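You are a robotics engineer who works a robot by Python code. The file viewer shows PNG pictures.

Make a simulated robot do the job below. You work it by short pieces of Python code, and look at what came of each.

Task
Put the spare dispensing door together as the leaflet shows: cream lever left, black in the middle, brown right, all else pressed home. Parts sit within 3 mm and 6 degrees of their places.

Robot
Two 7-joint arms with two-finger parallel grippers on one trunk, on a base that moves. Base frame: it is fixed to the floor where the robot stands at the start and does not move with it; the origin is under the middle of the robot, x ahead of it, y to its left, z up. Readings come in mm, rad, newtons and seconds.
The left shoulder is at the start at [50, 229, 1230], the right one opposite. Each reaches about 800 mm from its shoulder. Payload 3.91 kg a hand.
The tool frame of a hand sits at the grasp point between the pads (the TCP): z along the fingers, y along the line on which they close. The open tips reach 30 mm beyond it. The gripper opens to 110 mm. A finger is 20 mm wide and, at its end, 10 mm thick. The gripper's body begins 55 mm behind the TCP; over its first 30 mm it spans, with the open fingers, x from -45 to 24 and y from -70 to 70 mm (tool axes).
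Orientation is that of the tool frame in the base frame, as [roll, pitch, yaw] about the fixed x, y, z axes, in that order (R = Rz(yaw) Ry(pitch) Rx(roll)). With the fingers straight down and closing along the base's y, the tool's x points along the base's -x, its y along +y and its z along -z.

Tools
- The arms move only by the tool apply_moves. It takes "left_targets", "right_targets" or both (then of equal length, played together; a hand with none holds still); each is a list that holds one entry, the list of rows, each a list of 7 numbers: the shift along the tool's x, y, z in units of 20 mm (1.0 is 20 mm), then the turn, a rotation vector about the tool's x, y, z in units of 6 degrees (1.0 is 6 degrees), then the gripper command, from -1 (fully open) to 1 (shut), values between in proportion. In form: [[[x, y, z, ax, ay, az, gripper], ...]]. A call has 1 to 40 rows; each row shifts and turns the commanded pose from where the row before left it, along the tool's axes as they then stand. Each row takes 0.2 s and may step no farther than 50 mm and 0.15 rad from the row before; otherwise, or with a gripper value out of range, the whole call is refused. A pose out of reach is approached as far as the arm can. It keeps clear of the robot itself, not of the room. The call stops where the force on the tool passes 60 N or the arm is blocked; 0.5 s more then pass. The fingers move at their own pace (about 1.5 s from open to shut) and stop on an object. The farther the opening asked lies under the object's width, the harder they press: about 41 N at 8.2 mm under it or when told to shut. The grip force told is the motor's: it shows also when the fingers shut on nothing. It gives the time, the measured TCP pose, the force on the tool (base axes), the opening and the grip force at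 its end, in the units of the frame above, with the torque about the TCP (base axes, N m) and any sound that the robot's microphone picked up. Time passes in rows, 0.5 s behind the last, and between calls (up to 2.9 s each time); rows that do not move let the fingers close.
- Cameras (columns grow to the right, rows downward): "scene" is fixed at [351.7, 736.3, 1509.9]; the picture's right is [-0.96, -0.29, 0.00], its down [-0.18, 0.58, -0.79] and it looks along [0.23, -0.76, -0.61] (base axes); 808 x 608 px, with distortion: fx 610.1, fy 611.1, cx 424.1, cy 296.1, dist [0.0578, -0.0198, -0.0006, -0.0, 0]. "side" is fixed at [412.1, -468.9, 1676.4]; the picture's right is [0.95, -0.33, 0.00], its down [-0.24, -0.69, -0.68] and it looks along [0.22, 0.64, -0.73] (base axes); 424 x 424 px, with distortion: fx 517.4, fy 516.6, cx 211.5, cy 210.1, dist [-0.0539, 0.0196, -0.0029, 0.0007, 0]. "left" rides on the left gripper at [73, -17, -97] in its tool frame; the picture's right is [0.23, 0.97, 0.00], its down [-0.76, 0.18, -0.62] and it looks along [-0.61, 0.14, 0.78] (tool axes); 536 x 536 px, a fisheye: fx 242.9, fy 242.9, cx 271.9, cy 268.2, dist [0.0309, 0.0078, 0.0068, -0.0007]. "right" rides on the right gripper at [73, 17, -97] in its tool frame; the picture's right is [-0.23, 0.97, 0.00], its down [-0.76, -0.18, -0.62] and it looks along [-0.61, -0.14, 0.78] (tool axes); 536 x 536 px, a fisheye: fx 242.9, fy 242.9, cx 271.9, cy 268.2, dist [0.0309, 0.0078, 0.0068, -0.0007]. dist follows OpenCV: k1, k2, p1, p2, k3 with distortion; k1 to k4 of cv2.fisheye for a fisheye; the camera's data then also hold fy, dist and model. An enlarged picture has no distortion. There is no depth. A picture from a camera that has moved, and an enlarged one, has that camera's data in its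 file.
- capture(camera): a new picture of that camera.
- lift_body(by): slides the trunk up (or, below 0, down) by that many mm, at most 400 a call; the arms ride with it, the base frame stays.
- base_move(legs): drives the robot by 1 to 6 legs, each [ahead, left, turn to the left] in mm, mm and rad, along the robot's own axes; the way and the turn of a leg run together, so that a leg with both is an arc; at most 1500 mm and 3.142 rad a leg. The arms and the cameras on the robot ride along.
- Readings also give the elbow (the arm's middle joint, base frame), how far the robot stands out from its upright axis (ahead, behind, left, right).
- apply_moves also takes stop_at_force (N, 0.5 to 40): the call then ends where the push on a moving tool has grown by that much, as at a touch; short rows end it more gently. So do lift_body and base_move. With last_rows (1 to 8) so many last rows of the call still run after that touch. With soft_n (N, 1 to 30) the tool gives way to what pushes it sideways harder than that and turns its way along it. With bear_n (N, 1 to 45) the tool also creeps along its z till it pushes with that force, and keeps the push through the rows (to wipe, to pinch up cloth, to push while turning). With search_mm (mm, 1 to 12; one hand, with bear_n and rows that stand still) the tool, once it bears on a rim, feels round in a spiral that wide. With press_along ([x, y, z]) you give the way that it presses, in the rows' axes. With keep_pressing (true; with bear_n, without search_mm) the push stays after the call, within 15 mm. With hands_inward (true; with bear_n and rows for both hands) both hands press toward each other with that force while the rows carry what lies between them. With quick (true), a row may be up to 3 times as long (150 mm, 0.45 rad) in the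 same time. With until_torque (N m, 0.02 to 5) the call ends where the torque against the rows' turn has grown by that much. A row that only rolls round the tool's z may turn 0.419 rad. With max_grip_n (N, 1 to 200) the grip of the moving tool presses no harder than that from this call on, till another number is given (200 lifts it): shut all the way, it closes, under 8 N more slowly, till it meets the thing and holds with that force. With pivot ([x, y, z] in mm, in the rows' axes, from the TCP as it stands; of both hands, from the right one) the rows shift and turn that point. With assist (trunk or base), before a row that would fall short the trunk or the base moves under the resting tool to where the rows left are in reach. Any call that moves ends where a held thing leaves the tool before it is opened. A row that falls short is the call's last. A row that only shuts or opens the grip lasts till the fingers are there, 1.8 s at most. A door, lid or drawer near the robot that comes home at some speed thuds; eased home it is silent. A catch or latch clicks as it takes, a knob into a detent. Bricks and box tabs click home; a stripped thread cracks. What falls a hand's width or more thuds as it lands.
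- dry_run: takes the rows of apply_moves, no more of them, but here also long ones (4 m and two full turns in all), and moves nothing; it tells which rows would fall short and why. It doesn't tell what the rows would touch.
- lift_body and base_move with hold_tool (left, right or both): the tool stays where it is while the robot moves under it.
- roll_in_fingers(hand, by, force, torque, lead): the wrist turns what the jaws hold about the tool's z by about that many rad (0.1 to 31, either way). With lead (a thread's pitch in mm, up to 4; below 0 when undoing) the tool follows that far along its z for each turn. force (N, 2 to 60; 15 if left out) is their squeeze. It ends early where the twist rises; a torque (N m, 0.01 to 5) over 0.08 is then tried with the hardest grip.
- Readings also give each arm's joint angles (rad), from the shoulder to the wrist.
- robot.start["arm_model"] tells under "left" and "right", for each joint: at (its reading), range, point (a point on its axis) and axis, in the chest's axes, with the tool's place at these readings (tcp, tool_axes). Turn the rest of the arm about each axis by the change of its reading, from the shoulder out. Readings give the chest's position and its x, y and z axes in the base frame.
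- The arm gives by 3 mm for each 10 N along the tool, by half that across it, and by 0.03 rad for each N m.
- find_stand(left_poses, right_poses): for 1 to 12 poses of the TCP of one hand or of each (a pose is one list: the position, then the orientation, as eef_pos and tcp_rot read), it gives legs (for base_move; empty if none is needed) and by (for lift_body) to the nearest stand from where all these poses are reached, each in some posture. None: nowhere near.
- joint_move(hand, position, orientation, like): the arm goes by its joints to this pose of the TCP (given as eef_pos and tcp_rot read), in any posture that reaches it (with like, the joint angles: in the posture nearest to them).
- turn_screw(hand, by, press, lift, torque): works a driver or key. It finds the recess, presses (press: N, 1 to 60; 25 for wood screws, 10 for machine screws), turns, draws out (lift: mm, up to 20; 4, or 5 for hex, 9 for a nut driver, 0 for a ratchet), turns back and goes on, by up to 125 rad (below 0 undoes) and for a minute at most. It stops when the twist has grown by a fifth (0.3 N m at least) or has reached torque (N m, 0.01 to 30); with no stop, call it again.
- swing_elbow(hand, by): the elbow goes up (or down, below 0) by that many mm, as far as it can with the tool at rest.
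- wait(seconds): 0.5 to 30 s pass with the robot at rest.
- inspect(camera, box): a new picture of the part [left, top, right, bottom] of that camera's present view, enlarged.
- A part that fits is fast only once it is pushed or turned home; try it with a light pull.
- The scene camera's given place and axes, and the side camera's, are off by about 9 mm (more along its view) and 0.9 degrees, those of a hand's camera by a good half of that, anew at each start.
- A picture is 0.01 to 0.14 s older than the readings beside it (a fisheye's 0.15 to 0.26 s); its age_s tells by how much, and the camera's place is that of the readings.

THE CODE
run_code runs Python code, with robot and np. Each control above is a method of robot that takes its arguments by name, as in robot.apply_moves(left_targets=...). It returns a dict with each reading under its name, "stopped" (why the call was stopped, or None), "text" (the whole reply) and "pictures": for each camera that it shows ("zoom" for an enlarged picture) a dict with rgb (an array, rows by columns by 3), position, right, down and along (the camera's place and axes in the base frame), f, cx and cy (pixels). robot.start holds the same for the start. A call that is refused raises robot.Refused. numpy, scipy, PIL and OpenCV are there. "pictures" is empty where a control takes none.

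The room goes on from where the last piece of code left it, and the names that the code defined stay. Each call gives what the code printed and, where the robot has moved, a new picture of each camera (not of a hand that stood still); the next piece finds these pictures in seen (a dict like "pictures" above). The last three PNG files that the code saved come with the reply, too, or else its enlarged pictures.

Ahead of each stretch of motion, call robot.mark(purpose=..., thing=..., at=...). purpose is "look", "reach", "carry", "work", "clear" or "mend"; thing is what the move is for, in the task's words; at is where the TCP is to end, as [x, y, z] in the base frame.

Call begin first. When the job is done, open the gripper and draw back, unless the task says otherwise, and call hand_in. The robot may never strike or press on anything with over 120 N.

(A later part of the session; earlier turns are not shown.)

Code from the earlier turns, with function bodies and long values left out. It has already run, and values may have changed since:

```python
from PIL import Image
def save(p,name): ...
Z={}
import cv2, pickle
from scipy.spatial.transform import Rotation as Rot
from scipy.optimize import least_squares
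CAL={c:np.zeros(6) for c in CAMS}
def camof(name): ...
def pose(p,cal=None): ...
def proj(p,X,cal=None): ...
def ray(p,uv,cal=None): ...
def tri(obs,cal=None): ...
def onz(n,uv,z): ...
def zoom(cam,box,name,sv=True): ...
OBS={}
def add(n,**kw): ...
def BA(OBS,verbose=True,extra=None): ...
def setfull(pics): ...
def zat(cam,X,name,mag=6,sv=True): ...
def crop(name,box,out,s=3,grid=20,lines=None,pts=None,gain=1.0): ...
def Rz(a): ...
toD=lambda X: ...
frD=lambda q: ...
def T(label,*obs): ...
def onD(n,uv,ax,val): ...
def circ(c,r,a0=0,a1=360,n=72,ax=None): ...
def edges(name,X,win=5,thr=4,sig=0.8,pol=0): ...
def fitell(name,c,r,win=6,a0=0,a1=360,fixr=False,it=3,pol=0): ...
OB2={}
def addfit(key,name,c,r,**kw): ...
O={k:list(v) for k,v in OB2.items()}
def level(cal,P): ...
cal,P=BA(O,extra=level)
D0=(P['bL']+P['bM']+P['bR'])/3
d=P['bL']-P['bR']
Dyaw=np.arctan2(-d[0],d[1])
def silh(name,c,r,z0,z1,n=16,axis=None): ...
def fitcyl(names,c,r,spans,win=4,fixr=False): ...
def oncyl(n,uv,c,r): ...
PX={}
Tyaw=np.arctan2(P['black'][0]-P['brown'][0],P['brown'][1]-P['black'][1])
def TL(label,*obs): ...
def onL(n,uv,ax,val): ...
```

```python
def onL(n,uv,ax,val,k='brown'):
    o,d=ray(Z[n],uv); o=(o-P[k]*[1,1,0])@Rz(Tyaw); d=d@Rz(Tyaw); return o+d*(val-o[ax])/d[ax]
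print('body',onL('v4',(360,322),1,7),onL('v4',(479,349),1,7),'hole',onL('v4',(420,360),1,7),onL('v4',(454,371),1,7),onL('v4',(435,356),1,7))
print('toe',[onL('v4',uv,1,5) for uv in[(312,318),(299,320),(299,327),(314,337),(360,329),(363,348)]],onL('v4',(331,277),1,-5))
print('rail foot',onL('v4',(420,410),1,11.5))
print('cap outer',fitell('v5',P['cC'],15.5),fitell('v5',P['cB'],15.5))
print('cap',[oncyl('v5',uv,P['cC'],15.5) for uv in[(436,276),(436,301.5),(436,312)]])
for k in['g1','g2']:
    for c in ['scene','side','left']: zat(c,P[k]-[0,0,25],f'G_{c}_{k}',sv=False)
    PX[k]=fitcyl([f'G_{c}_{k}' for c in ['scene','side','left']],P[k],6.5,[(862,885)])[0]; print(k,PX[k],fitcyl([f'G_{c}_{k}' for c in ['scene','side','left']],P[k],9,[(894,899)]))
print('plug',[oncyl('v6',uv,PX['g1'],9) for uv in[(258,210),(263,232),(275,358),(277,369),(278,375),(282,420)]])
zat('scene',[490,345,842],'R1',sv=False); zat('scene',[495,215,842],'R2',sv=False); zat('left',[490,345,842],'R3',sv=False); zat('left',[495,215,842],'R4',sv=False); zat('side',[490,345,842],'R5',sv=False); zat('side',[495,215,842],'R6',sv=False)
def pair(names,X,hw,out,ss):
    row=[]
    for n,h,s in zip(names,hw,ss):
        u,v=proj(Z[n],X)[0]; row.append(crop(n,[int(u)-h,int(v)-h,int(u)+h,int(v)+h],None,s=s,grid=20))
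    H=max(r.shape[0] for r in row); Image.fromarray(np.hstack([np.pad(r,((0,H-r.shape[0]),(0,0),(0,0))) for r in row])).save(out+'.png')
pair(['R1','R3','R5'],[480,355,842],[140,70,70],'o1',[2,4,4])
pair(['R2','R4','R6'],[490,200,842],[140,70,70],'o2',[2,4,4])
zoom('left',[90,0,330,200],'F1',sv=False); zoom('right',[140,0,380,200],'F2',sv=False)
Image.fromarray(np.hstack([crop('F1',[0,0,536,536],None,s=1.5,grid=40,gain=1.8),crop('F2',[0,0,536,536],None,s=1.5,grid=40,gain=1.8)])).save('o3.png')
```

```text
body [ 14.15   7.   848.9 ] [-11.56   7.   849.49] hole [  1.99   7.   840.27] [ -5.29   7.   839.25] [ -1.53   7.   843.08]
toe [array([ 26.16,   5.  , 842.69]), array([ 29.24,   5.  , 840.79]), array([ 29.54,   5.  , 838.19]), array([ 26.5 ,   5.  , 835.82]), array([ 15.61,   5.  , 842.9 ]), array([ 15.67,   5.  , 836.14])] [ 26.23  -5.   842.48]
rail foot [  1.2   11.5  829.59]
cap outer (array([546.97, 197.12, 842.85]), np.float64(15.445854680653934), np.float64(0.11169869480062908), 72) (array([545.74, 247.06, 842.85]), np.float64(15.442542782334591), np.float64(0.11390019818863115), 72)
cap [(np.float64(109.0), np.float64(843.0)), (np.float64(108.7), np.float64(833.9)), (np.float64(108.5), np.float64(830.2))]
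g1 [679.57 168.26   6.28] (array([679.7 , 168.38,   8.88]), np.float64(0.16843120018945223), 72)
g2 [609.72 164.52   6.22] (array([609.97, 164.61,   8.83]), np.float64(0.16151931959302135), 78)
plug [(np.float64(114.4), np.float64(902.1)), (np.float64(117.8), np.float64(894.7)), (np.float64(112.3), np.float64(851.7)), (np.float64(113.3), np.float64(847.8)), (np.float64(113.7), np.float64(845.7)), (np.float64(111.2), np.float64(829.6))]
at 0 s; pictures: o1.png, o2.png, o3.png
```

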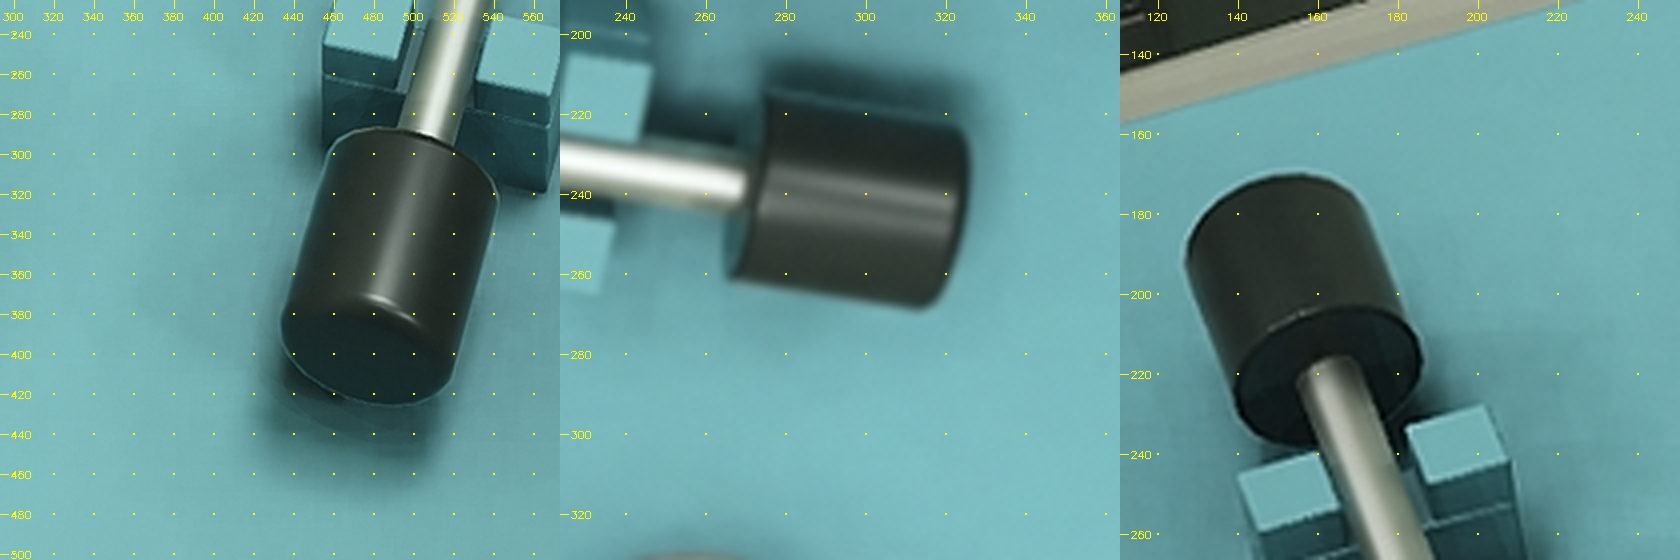

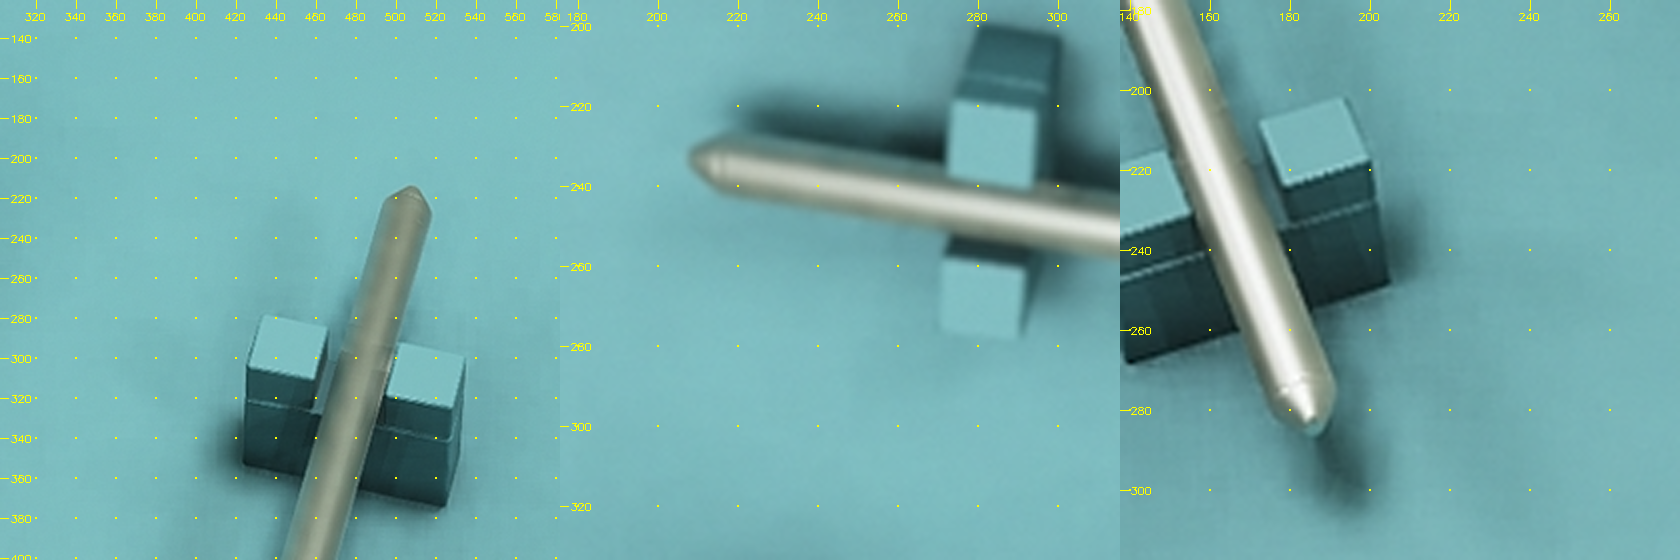

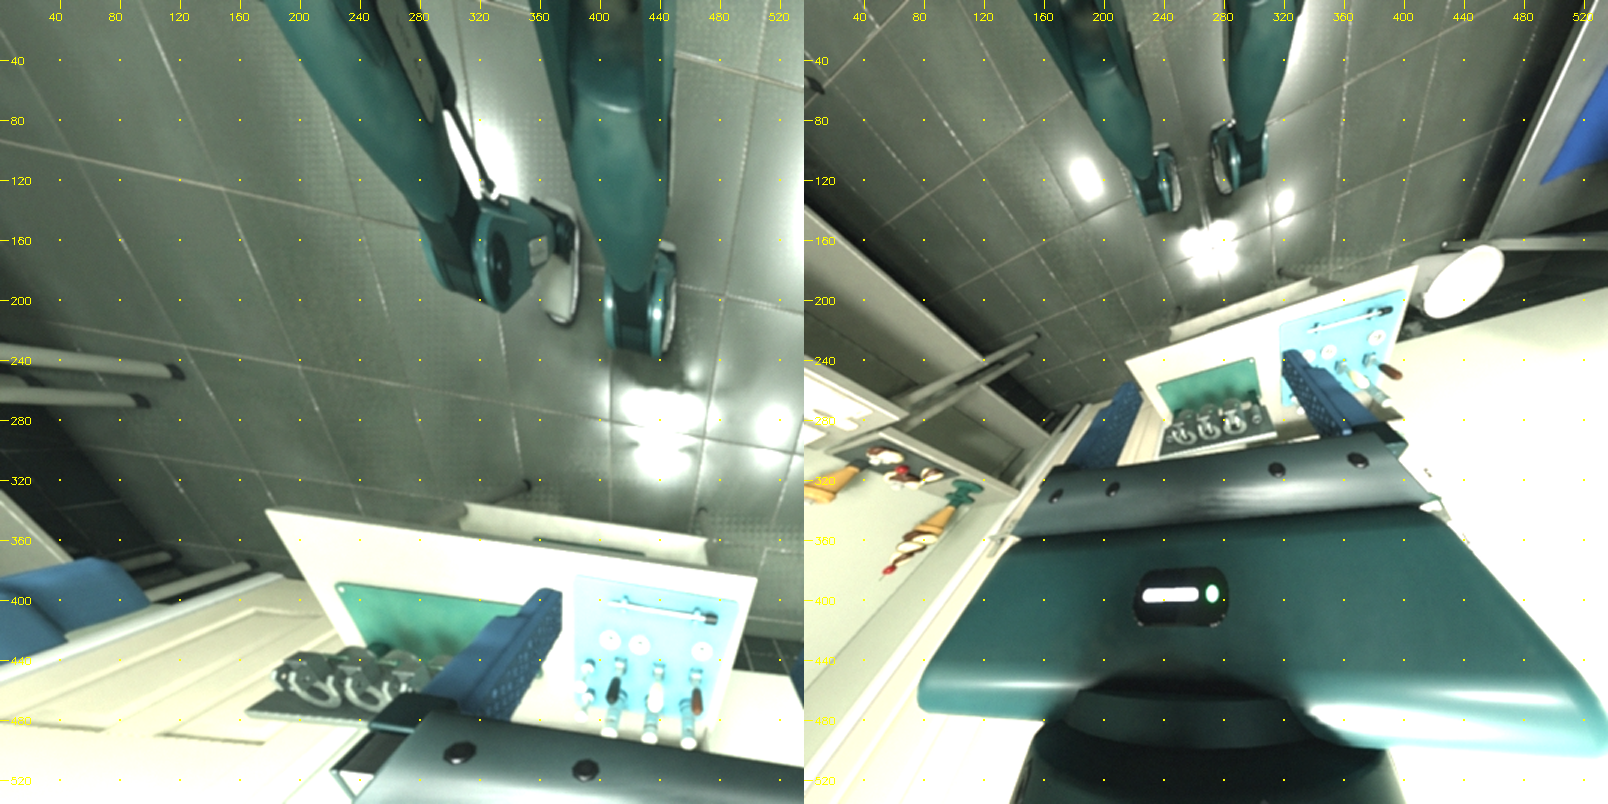

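```python
def TW(label,*obs):
    X=tri(obs); print(label,X,[np.round(proj(Z[n],X)[0]-uv,1).tolist() for n,uv in obs]); return X
tip=TW('tip',('R2',(507,217)),('R4',(208,233)),('R6',(186,284)))
kn=TW('knob face',('R3',(269,238.5)),('R5',(162.5,221)))
ke=TW('knob end',('R1',(477,396)),('R3',(321,246)))
print(np.linalg.norm(kn-tip),np.linalg.norm(ke-kn),np.degrees(np.arctan2(*(tip-kn)[:2]*[1,-1])))
print('knob dia',onz('R1',(434,380),845)-onz('R1',(519,404),845))
TW('holder top',('R2',(534,299)),('R4',(274,219)))
TW('holder top b',('R2',(528,325)),('R4',(294,221)))
print('holder foot',onz('R2',(525,374),829.7))
a=TW('table FL',('l1',(523,42)),('r2',(459,7)))
print('table FR',onz('d1',(786,371),a[2]))
print('knee',onz('F1',(425,235),500),onz('F2',(287,128),500)); TW('knee L',('F1',(425,235)),('F2',(293,125)));TW('knee R',('F1',(318,200)),('F2',(233,142)))
# plate
T('plate top front left',('d1',(275,362)),('r1',(505,370)))
T('plate top rear left',('d1',(240,360)),('r1',(507,384)))
print('barrel bottom',[oncyl('d1',uv,P['bL'],25) for uv in [(392,480),(392,473),(387,329)]], 'socket',[oncyl('d1',uv,P['kL'],11.6) for uv in [(328,501),(328,463)]])
print(fitell('A_scene_kL',P['kL'],5.5),fitell('A_side_kL',P['kL'],5.5),fitell('A_side_kR',P['kR'],5.5))
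zoom('scene',[560,170,700,360],'H1');zoom('side',[0,40,110,240],'H2')
zoom('left',[60,180,230,330],'H3')
```

```text
tip [478.68 185.05 844.98] [[0.1, -0.5], [0.3, -0.2], [0.2, 0.0]]
knob face [470.44 342.05 845.81] [[-0.1, -0.4], [0.3, -0.3]]
knob end [468.92 361.59 846.49] [[0.2, 0.2], [-0.1, 0.2]]
157.21718701537128 19.6137128951024 3.0045109498073157
knob dia [17.48  0.2   0.  ]
holder top [466.16 208.58 847.83] [[-0.4, -0.4], [0.2, -0.3]]
holder top b [465.57 215.77 847.37] [[-0.1, -0.2], [0.1, -0.1]]
holder foot [465.54 215.53 829.7 ]
table FL [399.23 406.9  819.11] [[0.2, -0.8], [-0.0, 0.9]]
table FR [ 460.18 -286.9   819.11]
knee [161.56 150.97 500.  ] [169.12  97.09 500.  ]
knee L [152.34 139.41 406.07] [[-0.0, 0.3], [-0.0, -0.2]]
knee R [ 147.03 -160.65  407.71] [[-0.6, -2.4], [0.5, 1.1]]
plate top front left [ 24.6  143.31  19.85] [[-1.1, -1.7], [0.1, -1.4]]
plate top rear left [ 38.11 143.54  18.76] [[-0.9, -1.5], [0.1, -1.2]]
barrel bottom [(np.float64(113.6), np.float64(926.2)), (np.float64(113.6), np.float64(929.9)), (np.float64(108.1), np.float64(1001.7))] socket [(np.float64(109.7), np.float64(941.9)), (np.float64(110.7), np.float64(960.9))]
(array([604.52,  32.83, 981.25]), np.float64(5.326651691655409), np.float64(0.20432628169525013), 72) (array([604.51,  32.92, 981.25]), np.float64(5.370938885127983), np.float64(0.35255286566027033), 72) (array([ 624.34, -189.64,  981.21]), np.float64(5.675396515887038), np.float64(0.42540264554074936), 72)
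at 0 s; pictures: H1.png, H2.png, H3.png
```

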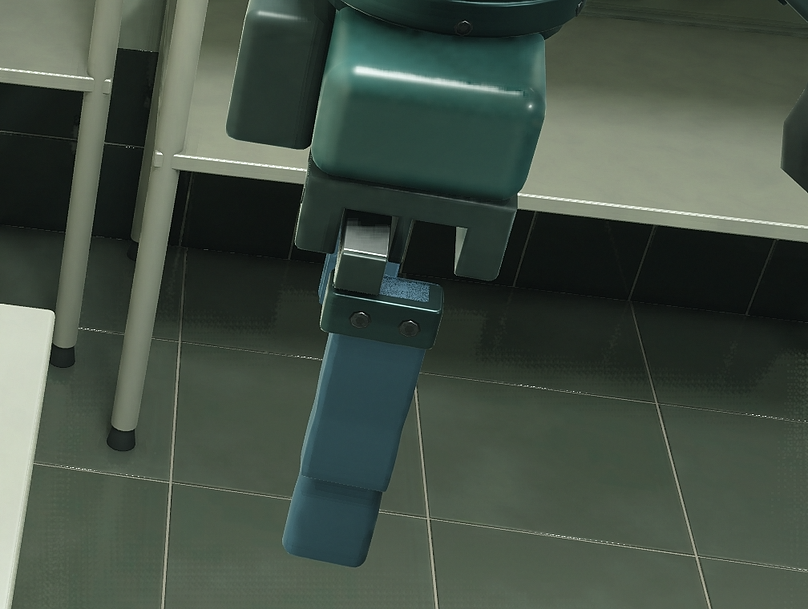

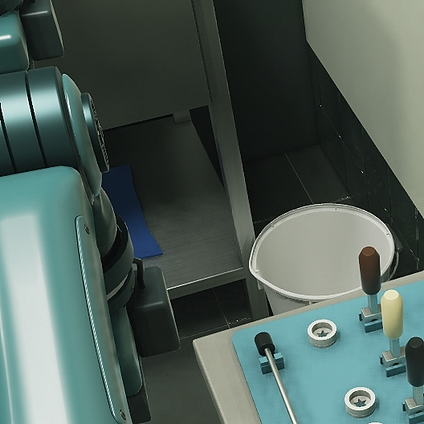

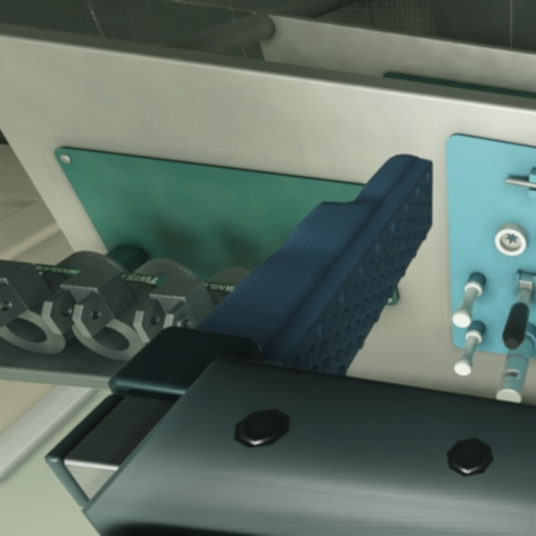

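```python
c=[TW('leaf',('leaf_scene',a),('leaf_side',b)) for a,b in [((291,14),(424,203)),((479,275),(243,420)),((264,600),(79,208))]]
TRc,BRc,BLc=c
ex=(BRc-BLc);ex/=np.linalg.norm(ex); ey=BRc-TRc; ey-=ex*(ey@ex); Hh=np.linalg.norm(ey); ey/=Hh; Ww=np.linalg.norm(BRc-BLc); TLc=BLc-ey*Hh; print(Ww,Hh,TLc)
def rect(cam,x0,y0,x1,y1,name,s=8):
    Xc=TLc+ex*(x0+x1)/2+ey*(y0+y1)/2; zat(cam,Xc,name,mag=5,sv=False)
    xs,ys=np.meshgrid(np.arange(x0,x1,1/s),np.arange(y0,y1,1/s))
    uv=proj(Z[name],TLc+xs.reshape(-1,1)*ex+ys.reshape(-1,1)*ey).astype(np.float32)
    return cv2.remap(Z[name]['rgb'],uv[:,0].reshape(xs.shape),uv[:,1].reshape(xs.shape),cv2.INTER_CUBIC)
w=Ww/4
Image.fromarray(np.hstack([rect('scene',0,Hh*.55,w*1.05,Hh,'q1',7),rect('scene',2*w,Hh*.55,3*w,Hh,'q2',7)])).save('o1.png')
Image.fromarray(np.hstack([rect('scene',0,Hh*.12,w*1.05,Hh*.57,'q3',7),rect('scene',2*w,Hh*.12,3*w,Hh*.57,'q4',7)])).save('o2.png')
Image.fromarray(np.hstack([rect('side',3*w,Hh*.12,4*w,Hh*.57,'q5',7),rect('side',3*w,Hh*.55,4*w,Hh*.999,'q6',7)[:len(np.arange(Hh*.12,Hh*.57,1/7))]]) if False else rect('side',3*w,Hh*.55,4*w,Hh,'q6',7)).save('o3.png')
```

```text
leaf [ 922.84   10.51 1201.73] [[2.1, 2.2], [1.8, -2.2]]
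leaf [772.38   0.85 943.52] [[-2.2, -1.3], [-1.9, 1.5]]
leaf [733.58 418.12 942.11] [[4.3, 2.1], [1.8, -1.5]]
419.06699878517276 298.957519744361 [ 883.56  432.94 1200.3 ]
at 0 s; pictures: o1.png, o2.png, o3.png
```

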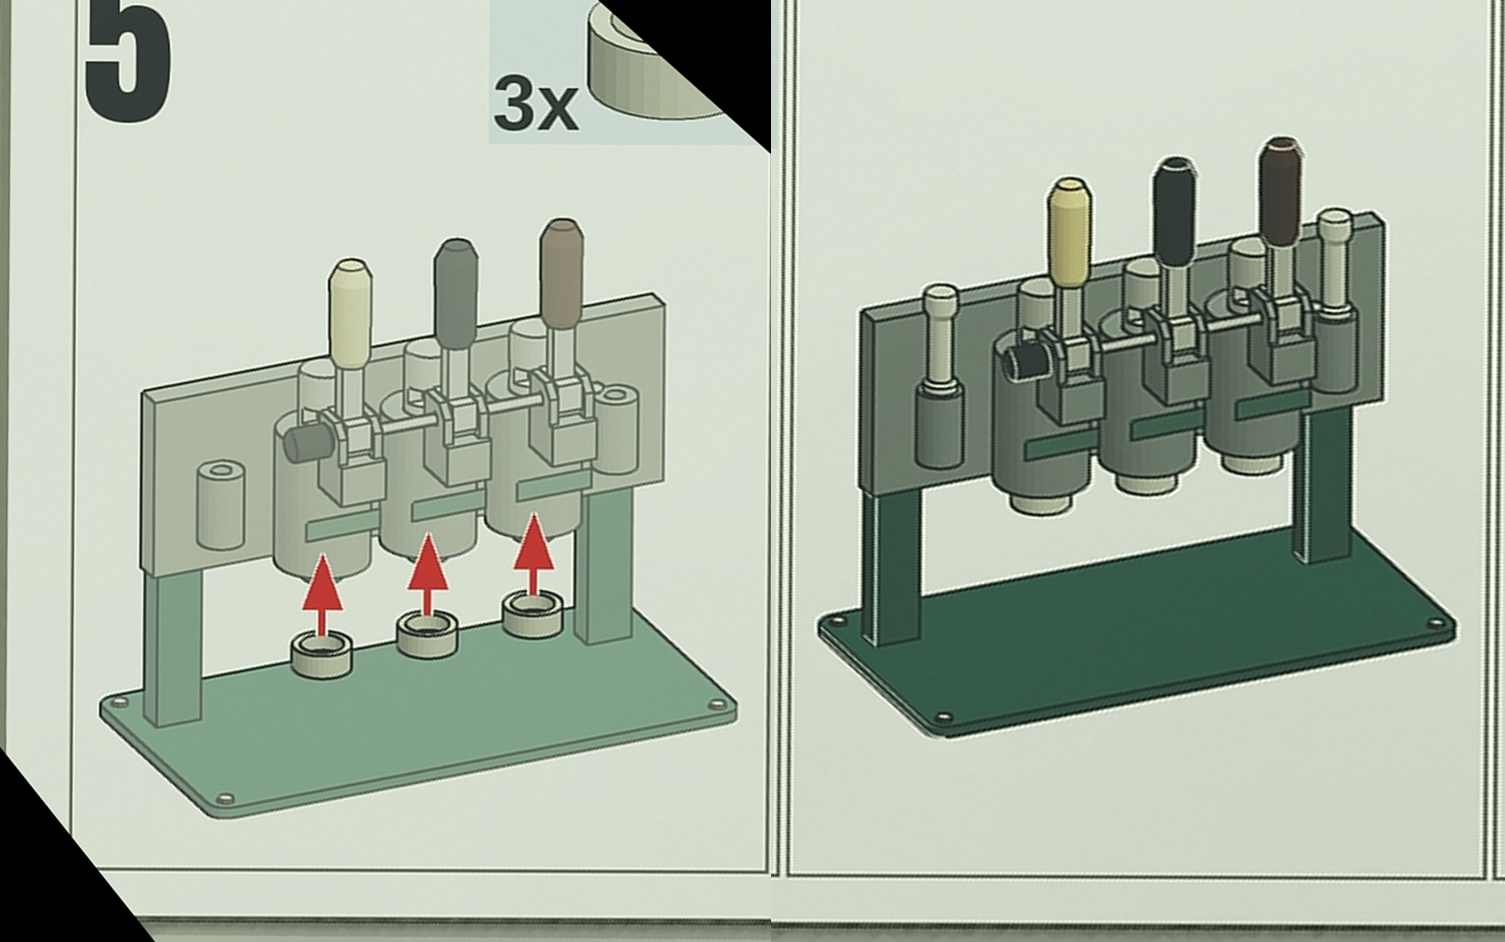

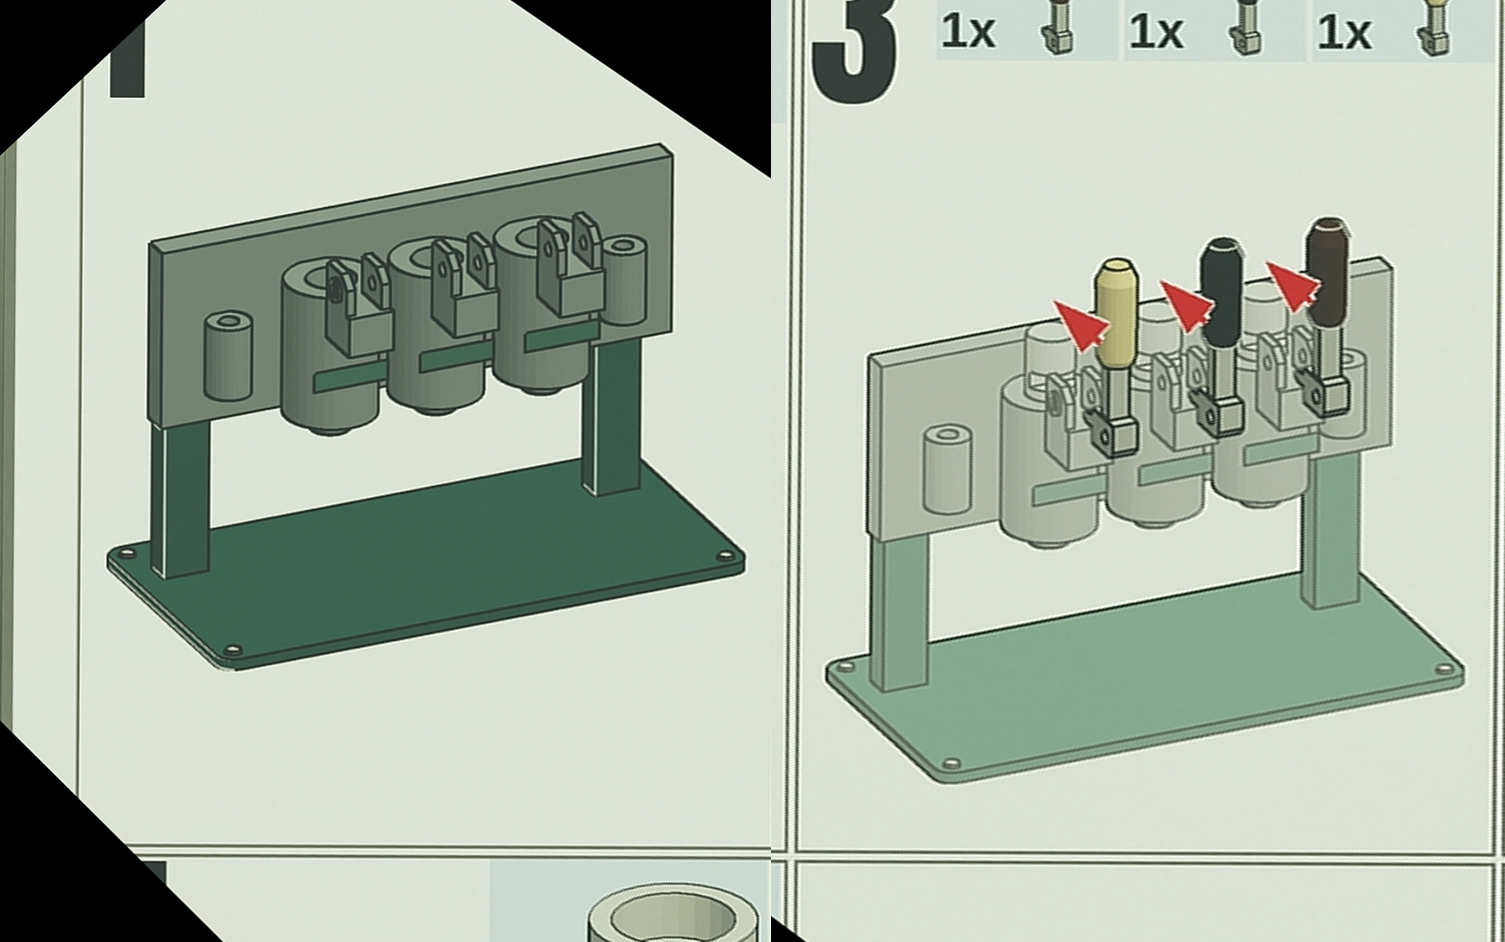

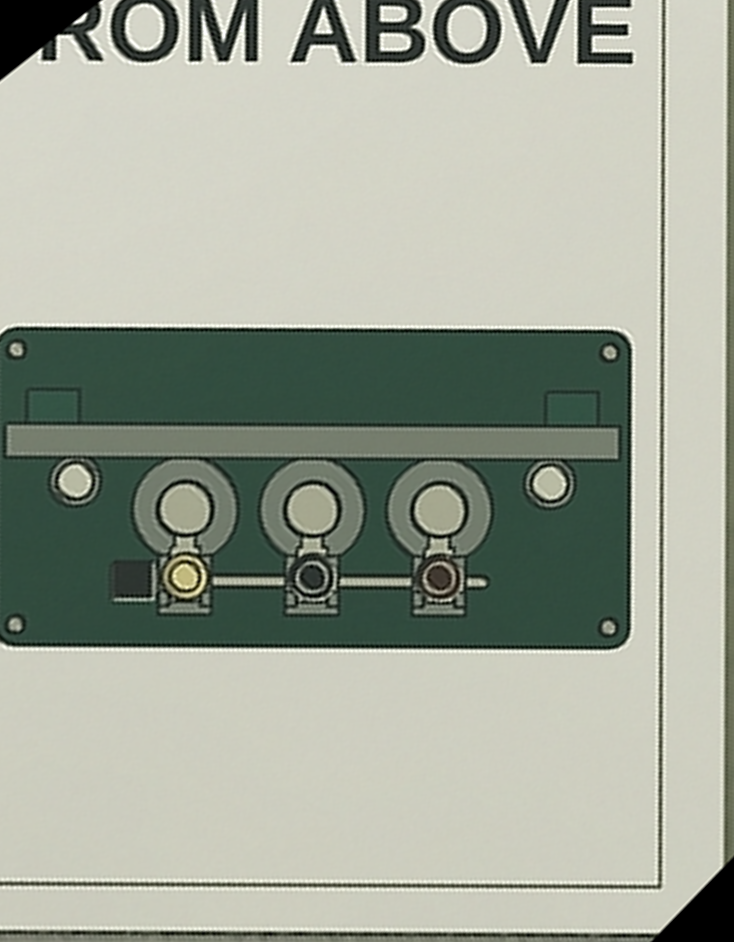

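```python
S=robot.start
def Rof(rpy): return Rot.from_euler('xyz',rpy).as_matrix()
def tcp(h,s=None):
    s=S if s is None else s
    return np.array(s[h+'_eef_pos'],float),Rof(s[h+'_tcp_rot'])
def onT(n,uv,ax,val,h='left'):
    p,R=tcp(h); o,d=ray(Z[n],uv); o=(o-p)@R; d=d@R; return o+d*(val-o[ax])/d[ax]
for lab,uv,y in [('tip L',(283,548),65),('tip R',(364,567),65),('step L',(302,476),70),('step R',(384,492),70),('root L',(331,332),72),('root R',(423,347),72),('carrier L',(321,328),75),('carrier R',(437,346),75),('rail L',(295,246),62),('rail R',(499,279),62),('green L',(311,165),70),('green R',(519,198),70),('box',(227,135),25),('box2',(305,147),25)]:
    print(lab,onT('H1',uv,1,y))
for lab,uv,ax,v in [('tip in',(432,160),0,10),('tip out',(395,155),0,10),('step',(357,202),0,10),('step out',(322,203),0,11),('root out',(198,328),0,12),('carrier',(110,385),0,14),('railend',(212,362),0,24),('railend2',(85,510),0,24)]:
    print(lab,onT('H3',uv,ax,v))
AM=robot.start['arm_model']
def FK(h,q,full=False):
    m=AM[h]; R=np.eye(3); t=np.zeros(3); pts=[];axs=[]
    for i in range(7):
        a=np.array(m['axis'][i]);a=a/np.linalg.norm(a); p=np.array(m['point'][i]); pts.append(R@p+t); axs.append(R@a)
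        Ri=Rot.from_rotvec(a*(q[i]-m['at'][i])).as_matrix(); t=t+R@(p-Ri@p); R=R@Ri
    P_=R@np.array(m['tcp'])+t; R_=R@np.array(m['tool_axes']).T
    return (P_,R_,np.array(pts),np.array(axs)) if full else (P_,R_)
def IK(h,p,R,q0,chest,w=0.02):
    rg=np.array(AM[h]['range']); mid=rg.mean(1); half=(rg[:,1]-rg[:,0])/2
    def f(q):
        a,b=FK(h,q); return np.r_[(a+chest-p)/10,Rot.from_matrix(b@R.T).as_rotvec()*20,w*(q-q0),0.15*((q-mid)/half)**4]
    s=least_squares(f,np.clip(q0,rg[:,0]+1e-3,rg[:,1]-1e-3),bounds=(rg[:,0],rg[:,1]))
    a,b,pts,_=FK(h,s.x,True); return s.x,np.linalg.norm(a+chest-p),pts[3]+chest
RD=np.diag([-1.,1,-1])
def down(yaw): return Rz(np.radians(yaw))@RD
def horiz(yaw,pitch=0,up=True):
    R=np.array([[0,0,1.],[0,-1,0],[1,0,0]]) if up else np.array([[0,0,1.],[0,1,0],[-1,0,0]])
    return Rz(np.radians(yaw))@Rot.from_euler('y',np.radians(pitch)).as_matrix()@R
for base in [(150,-80),(190,-80)]:
    ch=np.array([base[0],base[1],1229.4]); print(base); q=np.array(S['left_joint angles'])
    for lab,p,R in [('pC',[677,223,942],down(43)),('bR up',[607,-139,1140],down(-15)),('bR',[607,-139,1045],down(-15)),('pA',[670,363,942],down(-36)),('bL',[596,-20,1045],down(25)),('lev',[592,358,935],down(3)),('levR',[575,-142,1110],down(5)),('cap',[533,355,862],down(93)),('cap-',[533,355,862],down(-87)),('kR',[624,-190,1050],down(5))]:
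        q,e,el=IK('left',np.array(p,float),R,q,ch); print(' ',lab,q,round(e,1),el)
    for up in (True,False):
      for q0 in [np.array(S['right_joint angles']),np.array([0.3,0.3,0,1.5,0,0,0.]),np.array([0.3,0.3,0,1.5,1.5,0,1.5])]:
        q,e,el=IK('right',np.array([580.,-80,910]),horiz(15,0,up),q0,ch); print('  R',up,q,round(e,1),el)
```

```text
tip L [-11.54  65.    28.66]
tip R [ 9.06 65.   29.55]
step L [-11.35  70.     0.6 ]
step R [ 8.45 70.    0.67]
root L [-12.56  72.   -44.21]
root R [  8.19  72.   -44.52]
carrier L [-15.11  75.   -46.8 ]
carrier R [ 10.77  75.   -47.43]
rail L [-24.37  62.   -59.58]
rail R [ 21.45  62.   -59.83]
green L [-24.85  70.   -85.79]
green R [ 19.63  70.   -85.7 ]
box [-45.1   25.   -65.64]
box2 [-26.04  25.   -65.67]
tip in [ 10.   -52.62  26.92]
tip out [ 10.   -61.    25.41]
step [ 10.   -60.43   0.88]
step out [ 11.   -65.27  -3.62]
root out [ 12.   -64.67 -42.76]
carrier [ 14.   -66.08 -55.7 ]
railend [ 24.   -51.18 -58.36]
railend2 [ 24.   -50.95 -75.35]
(150, -80)
  pC [-1.15  2.57  0.49  1.44 -0.97  0.85 -1.96] 5.0 [ 449.36  309.97 1321.17]
  bR up [-1.15  2.57  1.38  1.91 -1.26  1.1  -2.11] 93.7 [ 448.88  301.39 1335.94]
  bR [-1.15  2.57  1.15  1.98 -1.35  0.87 -2.09] 109.1 [ 449.93  302.53 1331.78]
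  pA [-1.15  2.24  0.56  1.56 -1.56  0.87 -3.  ] 27.2 [ 390.02  385.73 1295.47]
  bL [-1.15  2.57  1.11  1.91 -1.31  1.1  -1.49] 37.8 [ 450.06  302.83 1331.01]
  lev [-1.    2.16  0.36  1.59 -1.19  0.88 -2.82] 0.0 [ 359.06  403.51 1309.62]
  levR [-1.15  2.57  1.33  2.   -1.28  1.04 -1.69] 92.4 [ 449.15  301.56 1335.05]
  cap [-1.07  2.19  0.15  1.71 -1.26  0.57 -1.14] 0.0 [ 369.6   399.36 1300.58]
  cap- [-1.08  2.57 -0.26  1.73 -2.86 -0.23 -2.41] 7.2 [ 435.69  322.15 1334.19]
  kR [-1.15  2.57  1.17  1.98 -1.35  0.79 -1.73] 145.6 [ 449.87  302.42 1332.08]
  R True [ 0.15  0.33 -1.1   1.78 -1.3  -0.84 -1.54] 0.0 [ 255.02 -393.27  935.52]
  R True [ 0.15  0.33 -1.09  1.78 -1.3  -0.83 -1.54] 0.0 [ 253.72 -392.61  935.09]
  R True [-0.04  0.21 -0.86  1.78  1.71  0.61  1.53] 0.0 [ 201.84 -358.03  922.66]
  R False [ 1.55 -0.29 -2.57  1.83 -2.86  1.83 -0.51] 27.7 [ 493.59 -210.25 1205.92]
  R False [-0.04  0.2  -0.85  1.78  1.71  0.61 -1.61] 0.0 [ 201.16 -357.42  922.57]
  R False [ 0.01  0.25 -0.92  1.78  1.75  0.67 -1.6 ] 0.0 [ 215.92 -369.12  925.06]
(190, -80)
  pC [-1.14  2.45  0.56  1.6  -1.17  0.88 -1.8 ] 0.0 [ 469.86  338.91 1316.65]
  bR up [-1.15  2.57  1.41  1.99 -1.25  1.12 -2.03] 86.4 [ 488.69  301.29 1336.54]
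  bR [-1.15  2.57  1.17  2.06 -1.36  0.9  -2.01] 101.1 [ 489.86  302.39 1332.16]
  pA [-1.05  2.19  0.45  1.68 -1.57  0.85 -3.  ] 23.1 [ 409.89  397.28 1306.9 ]
  bL [-1.15  2.57  1.14  2.01 -1.34  1.13 -1.38] 29.6 [ 489.99  302.66 1331.44]
  lev [-0.86  2.05  0.26  1.75 -1.32  0.89 -2.73] 0.0 [ 364.11  422.04 1310.4 ]
  levR [-1.15  2.57  1.36  2.08 -1.28  1.06 -1.6 ] 86.5 [ 488.99  301.45 1335.61]
  cap [-0.96  2.07  0.08  1.85 -1.48  0.6  -1.01] 0.0 [ 373.52  420.9  1298.34]
  cap- [-1.04  2.57 -0.31  1.86 -2.86 -0.15 -2.44] 3.6 [ 470.69  322.97 1343.54]
  kR [-1.15  2.57  1.19  2.05 -1.36  0.81 -1.66] 137.0 [ 489.8   302.29 1332.44]
  R True [ 0.06  0.35 -1.11  1.85 -1.38 -0.87 -1.56] 0.0 [ 265.21 -398.7   933.07]
  R True [ 0.04  0.35 -1.1   1.85 -1.38 -0.86 -1.56] 0.0 [ 262.2  -397.27  932.4 ]
  R True [-0.13  0.24 -0.9   1.85  1.64  0.66  1.55] 0.0 [ 214.07 -367.72  925.47]
  R False [ 1.51 -0.32 -2.57  1.91 -2.86  1.95 -0.48] 27.9 [ 529.07 -200.53 1195.22]
  R False [-0.02  0.31 -1.02  1.85 -1.43 -0.78  1.57] 0.0 [ 243.74 -387.45  928.86]
  R False [-0.1   0.26 -0.93  1.85  1.66  0.69 -1.59] 0.0 [ 221.85 -373.41  926.06]
at 0 s; pictures: none, as the robot has not moved
```

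```python
for base in [(150,-80)]:
  for off in (0,180):
    ch=np.array([base[0],base[1],1229.4]); print(base,off)
    for lab,p,R in [('pC',[677,223,942],43),('bR up',[607,-139,1140],-15),('bR',[607,-139,1045],-15),('pB',[673,293,942],3),('pA',[670,363,942],-36),('bL',[596,-20,1045],25),('lev',[592,358,935],3),('levR',[575,-142,1110],5),('cap',[533,355,862],93),('kR',[624,-190,1050],5)]:
        best=None
        for q0 in ([1.0,0.5,-0.9,1.5,-1.0,1.5,0],[1.0,0.5,-0.9,1.5,-1.0,1.5,2.5],[1.0,0.5,-0.9,1.5,-1.0,1.5,-2.5]):
            r=IK('left',np.array(p,float),down(R+off),np.array(q0),ch)
            if best is None or r[1]+abs(r[0][6])*.01<best[1]+abs(best[0][6])*.01: best=r
        print(' ',lab,best[0],round(best[1],1),best[2])
print(robot.find_stand(left_poses=[list(map(float,p))+list(Rot.from_matrix(down(y)).as_euler('xyz')) for p,y in [([677,223,942],43),([607,-139,1140],-15),([670,363,942],-36),([624,-190,1050],5),([533,355,862],93),([575,-142,1110],5)]])['text'])
```

```text
(150, -80) 0
  pC [ 1.41  0.84 -1.63  1.4  -1.65  1.37 -1.82] 0.0 [ 419.31  365.84 1192.02]
  bR up [ 1.93  0.03 -1.74  1.31 -1.18  1.52 -2.17] 0.0 [ 491.4   138.48 1336.57]
  bR [ 1.71  0.04 -1.74  1.36 -1.4   1.45 -2.1 ] 0.0 [ 508.04  142.86 1269.18]
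  pB [ 1.4   0.94 -1.62  1.33 -1.62  1.36 -2.69] 0.0 [ 394.92  388.43 1194.91]
  pA [ 1.33  1.01 -1.52  1.2  -1.64  1.39  2.71] 0.0 [ 376.93  400.89 1187.45]
  bL [ 1.75  0.42 -1.77  1.71 -1.43  1.42 -1.44] 0.0 [ 487.32  257.27 1276.71]
  lev [ 1.28  1.25 -1.53  1.59 -1.67  1.34 -2.75] 0.0 [ 310.99  437.31 1196.67]
  levR [ 1.9   0.06 -1.75  1.47 -1.22  1.46 -1.69] 0.0 [ 494.83  146.53 1327.27]
  cap [ 0.86  1.33 -1.31  1.71 -1.8   1.17 -1.11] 0.0 [ 273.13  445.66 1173.23]
  kR [ 1.68 -0.15 -1.71  1.09 -1.4   1.49 -1.84] 0.0 [ 502.18   84.13 1260.84]
(150, -80) 180
  pC [ 1.41  0.84 -1.63  1.4  -1.65  1.37  1.32] 0.0 [ 419.21  365.92 1191.92]
  bR up [ 1.96  0.02 -1.78  1.31 -1.14  1.5   0.96] 0.0 [ 488.46  137.12 1344.12]
  bR [ 1.72  0.04 -1.75  1.37 -1.38  1.43  1.04] 0.0 [ 507.51  142.32 1273.04]
  pB [ 1.38  0.95 -1.59  1.34 -1.64  1.37  0.45] 0.0 [ 394.13  388.62 1191.87]
  pA [ 1.36  1.01 -1.56  1.2  -1.62  1.37 -0.43] 0.0 [ 377.6   401.05 1191.46]
  bL [ 1.75  0.42 -1.77  1.71 -1.43  1.42  1.7 ] 0.0 [ 487.3   257.31 1276.72]
  lev [ 1.22  1.25 -1.46  1.59 -1.68  1.35  0.39] 0.0 [ 309.61  437.25 1191.87]
  levR [ 1.91  0.05 -1.76  1.47 -1.21  1.45  1.45] 0.0 [ 494.14  146.22 1329.33]
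  cap [ 0.82  1.33 -1.27  1.71 -1.81  1.18  2.03] 0.0 [ 271.98  445.48 1170.82]
  kR [ 1.69 -0.15 -1.71  1.09 -1.4   1.49  1.31] 0.0 [ 502.1    84.14 1261.66]
legs: [[150.0, -75.0, 0.0], [0.0, 0.0, -0.262]]
by: 0.0
at 0 s; pictures: scene, side
```

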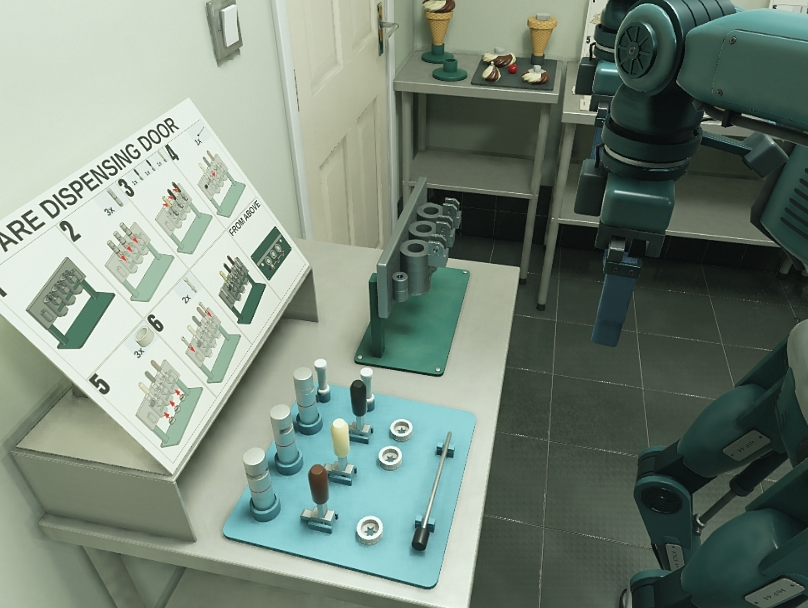

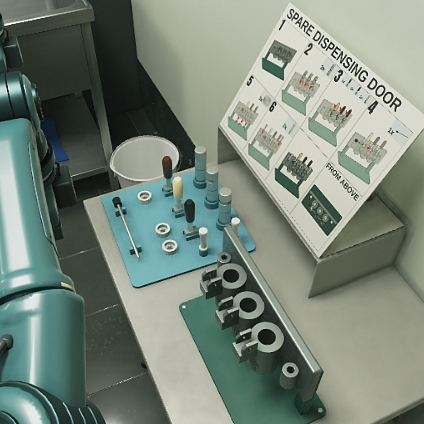

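```python
def IKb(h,p,R,q0,base):
    Rb=Rz(base[2]); c=np.array([base[0],base[1],base[3] if len(base)>3 else 1229.4])
    q,e,el=IK(h,Rb.T@(np.array(p,float)-c),Rb.T@R,np.array(q0,float),np.zeros(3)); return q,e,Rb@el+c
def FKb(h,q,base):
    Rb=Rz(base[2]); c=np.array([base[0],base[1],base[3] if len(base)>3 else 1229.4]); p,R,pts,_=FK(h,q,True); return Rb@p+c,Rb@R,pts@Rb.T+c
base=(135,-65,-0.15)
qL,e,el=IKb('left',[670,363,1030],down(144),[1.3,1.0,-1.5,1.3,-1.6,1.4,-0.4],base); print(qL,e,el)
qR,e,el=IKb('right',[490,-225,920],horiz(30),[0.15,0.5,-1.1,1.7,-1.3,-0.8,-1.5],base); print(qR,e,el)
for h,q1 in(('left',qL),('right',qR)):
    q0=np.array(S[h+'_joint angles'])
    for t in np.linspace(0,1,9):
        p,R,pts=FKb(h,q0+(q1-q0)*t,base); print(h,p,R[:,2],'elbow',pts[3])
print('leaflet x at z=1000,1050,1100 (y=363):',[ (BLc+ex*55-ey*(z-BLc[2])/-ey[2])[0].round() for z in(1000,1050,1100)])
for lab,p,R in [('kR',[624,-190,1070],down(185)),('bRup',[607,-139,1140],down(185)),('pC',[677,223,942],down(223)),('bL',[596,-20,1045],down(165)),('cap',[533,355,862],down(93))]:
    print(lab,IKb('left',p,R,[1.5,0.5,-1.6,1.3,-1.5,1.4,1],base))
for y in (-20,-139): print(IKb('right',[580,y-10,905],horiz(25),qR,base))
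```

```text
[ 1.6   1.26 -1.65  1.37 -1.55  1.53 -0.36] 0.0016512899686177802 [ 375.31  422.22 1231.65]
[ 0.24  0.95 -1.24  2.03 -1.63 -0.58 -0.88] 0.0007962130078041299 [ 166.87 -545.12 1040.74]
left [ 489.59  152.83 1206.49] [ 0. -0. -1.] elbow [ 307.44  392.   1408.2 ]
left [ 521.18  215.7  1213.66] [ 0.08 -0.08 -0.99] elbow [ 273.39  419.4  1381.25]
left [ 541.38  275.36 1202.99] [ 0.13 -0.15 -0.98] elbow [ 252.33  440.37 1344.92]
left [ 556.86  321.77 1174.64] [ 0.16 -0.21 -0.97] elbow [ 246.3   454.05 1304.86]
left [ 573.29  349.53 1134.7 ] [ 0.15 -0.25 -0.96] elbow [ 255.29  460.14 1267.13]
left [ 593.29  359.51 1092.26] [ 0.11 -0.27 -0.96] elbow [ 277.13  458.96 1237.38]
left [ 616.76  358.34 1056.12] [ 0.07 -0.24 -0.97] elbow [ 307.9   451.38 1220.08]
left [ 642.64  356.11 1033.37] [ 0.02 -0.15 -0.99] elbow [ 342.48  438.64 1217.94]
left [ 670.  363. 1030.] [ 0. -0. -1.] elbow [ 375.31  422.22 1231.65]
right [ 477.25 -150.39 1200.75] [-0.  0. -1.] elbow [ 413.24 -436.32 1321.21]
right [ 493.6  -117.07 1152.54] [-0.07  0.33 -0.94] elbow [ 415.2  -457.68 1262.04]
right [ 509.3   -91.68 1114.67] [-0.06  0.6  -0.79] elbow [ 403.93 -476.44 1204.77]
right [ 525.28  -79.3  1082.14] [ 0.01  0.8  -0.6 ] elbow [ 380.55 -492.66 1152.61]
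right [ 539.22  -82.55 1050.35] [ 0.16  0.9  -0.4 ] elbow [ 347.01 -506.53 1108.33]
right [ 546.69 -101.47 1016.74] [ 0.35  0.9  -0.24] elbow [ 305.82 -518.34 1074.07]
right [ 542.91 -133.99  981.64] [ 0.55  0.83 -0.12] elbow [ 259.96 -528.45 1051.2 ]
right [ 524.39 -176.56  947.94] [ 0.73  0.68 -0.04] elbow [ 212.6  -537.25 1040.21]
right [ 490. -225.  920.] [0.87 0.5  0.  ] elbow [ 166.87 -545.12 1040.74]
leaflet x at z=1000,1050,1100 (y=363): [np.float64(772.0), np.float64(801.0), np.float64(830.0)]
kR (array([ 1.76,  0.01, -1.76,  1.16, -1.32,  1.48,  1.36]), np.float64(0.00281014681200678), array([ 517.99,   90.54, 1283.15]))
bRup (array([ 1.97,  0.17, -1.81,  1.38, -1.16,  1.5 ,  1.38]), np.float64(0.001286941049541815), array([ 507.14,  144.37, 1344.28]))
pC (array([ 1.39,  1.03, -1.62,  1.5 , -1.65,  1.36,  1.38]), np.float64(0.0005763099962731744), array([ 428.78,  380.34, 1196.07]))
bL (array([ 1.76,  0.57, -1.79,  1.78, -1.44,  1.43,  1.07]), np.float64(0.00043566757366602667), array([ 505.54,  264.07, 1275.09]))
cap (array([ 0.81,  1.51, -1.37,  1.79, -1.75,  1.04, -1.05]), np.float64(0.00019465940558690862), array([ 294.62,  454.29, 1206.15]))
(array([ 0.4 ,  0.24, -1.31,  1.59, -1.24, -0.67, -1.43]), np.float64(0.0005371719831832063), array([ 264.69, -370.92,  949.75]))
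(array([ 0.34,  0.55, -1.17,  1.76, -1.35, -0.52, -1.22]), np.float64(0.00012342127055184796), array([ 225.25, -458.19,  973.49]))
at 0 s; pictures: none, as the robot has not moved
```

```python
LOG=[]
def upd(r,show=True):
    global S
    S=r; LOG.append({k:v for k,v in r.items() if k!='pictures'})
    if r.get('pictures'): setfull(r['pictures'])
    if show: print(r['text'])
    return r
def rpy(R): return [float(a) for a in Rot.from_matrix(R).as_euler('xyz')]
def fl(v): return [float(a) for a in v]
qR,e,el=IKb('right',[490,-215,915],horiz(30),[0.2,0.6,-1.1,1.8,-1.4,-0.7,-1.3],base)
p,R,pts=FKb('right',qR,(0,0,0)); print(qR,p,rpy(R),pts[3])
for t in np.linspace(0,1,7):
    q0=np.array(S['right_joint angles']); print(FKb('right',q0+(qR-q0)*t,(0,0,0))[0])
robot.mark(purpose='clear',thing='right hand out of the way above the dispensing door, ready for the caps',at=fl(p))
r=upd(robot.joint_move(hand='right',position=fl(p),orientation=rpy(R),like=fl(qR)))
```

```text
[ 0.23  0.91 -1.24  2.01 -1.62 -0.58 -0.91] [373.43 -95.26 915.  ] [2.830393097661416, -1.5707951206945623, 0.984796054208978] [ 103.21 -462.69 1031.78]
[ 351.17  -33.29 1200.75]
[ 365.11   14.23 1138.61]
[ 381.31   44.85 1092.25]
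[ 399.94   49.15 1049.88]
[ 411.96   24.21 1004.13]
[405.64 -26.59 956.3 ]
[373.43 -95.26 915.  ]
clock: 3.8
left_eef_pos: [318.6, 267.9, 1207.0]
left_tcp_rot: [-3.14, -0.001, 3.141]
left_force: [0.8, 0.5, 0.9]
left_moment: [0.03, -0.04, -0.01]
left_gripper_width: 110.2
left_grasp_force: 0.0
left_joint angles: [-0.195, 2.176, 0.592, 2.178, -0.895, 1.489, -2.321]
left_elbow: [103.8, 477.8, 1409.0]
right_eef_pos: [372.4, -94.2, 915.5]
right_tcp_rot: [2.345, -1.569, 1.466]
right_force: [0.0, 0.1, 0.4]
right_moment: [0.02, -0.02, -0.06]
right_gripper_width: 110.0
right_grasp_force: 0.0
right_joint angles: [0.194, 0.902, -1.192, 2.012, -1.635, -0.557, -0.92]
right_elbow: [98.3, -461.8, 1030.3]
trunk travel left (down, up): [-450.0, 53.0]
robot x, y, heading: [-3.1, -3.5, -0.003]
stands out: [438.0, 295.0, 551.0, 528.0]
chest position: [-0.5, -0.5, 1229.4]
chest axes: [[1.0, 0.0, 0.0], [0.0, 1.0, 0.0], [0.0, 0.0, 1.0]]
at 4 s; pictures: scene, right, side
```

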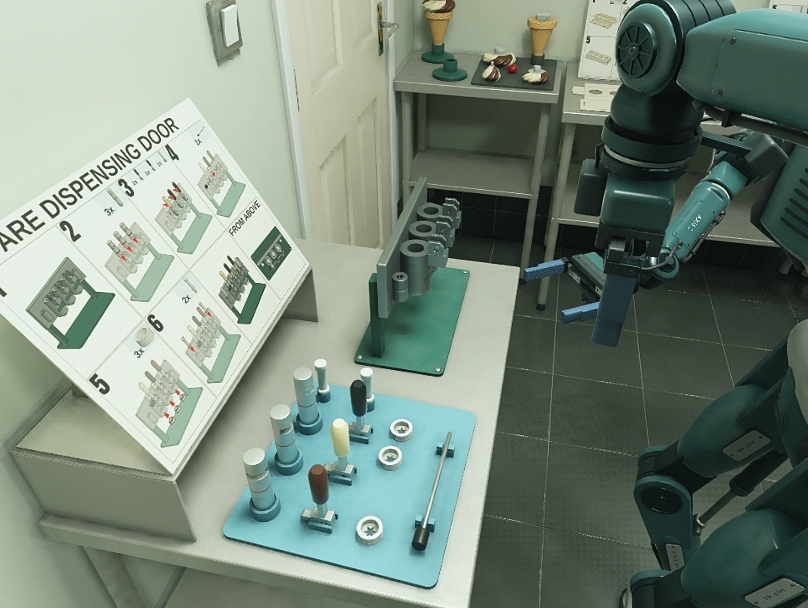

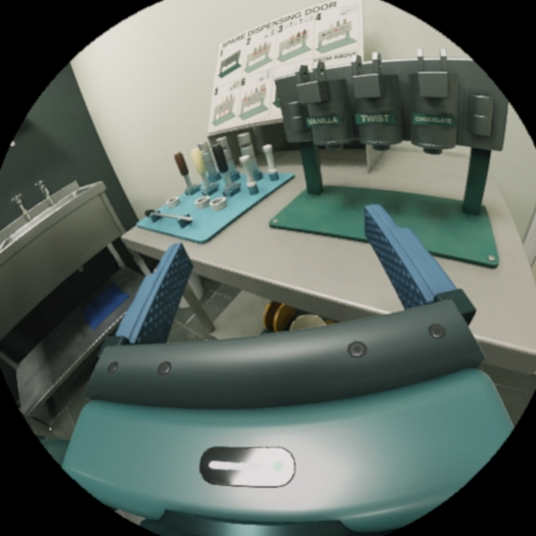

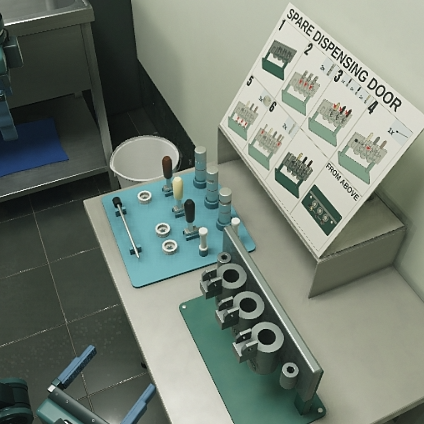

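```python
zoom('right',[285,40,465,170],'f1',sv=False)
crop('f1',[0,0,536,536],'o1',s=2,gain=1.5,lines=[circ(frD([0,v,-75]),25) for v in(-60,0,60)],pts=[P[k] for k in['bL','bM','bR','kL','kR']])
zat('right',frD([0,-60,-80]),'f2',sv=False); crop('f2',[100,150,450,400],'o2',s=3,gain=1.6)
zat('right',P['sFL'],'f3',sv=False);zat('right',P['sFR'],'f4',sv=False); zat('right',[600,250,900],'f5',sv=False);zat('right',frD([-34,0,10]),'f6',sv=False)
crop('f5',[0,0,536,536],'o3',s=2,pts=[P[k] for k in['pA','pB','pC','brown','cream','black','g1','g2','cA','cB','cC']])
```

```text
at 4 s; pictures: o1.png, o2.png, o3.png
```

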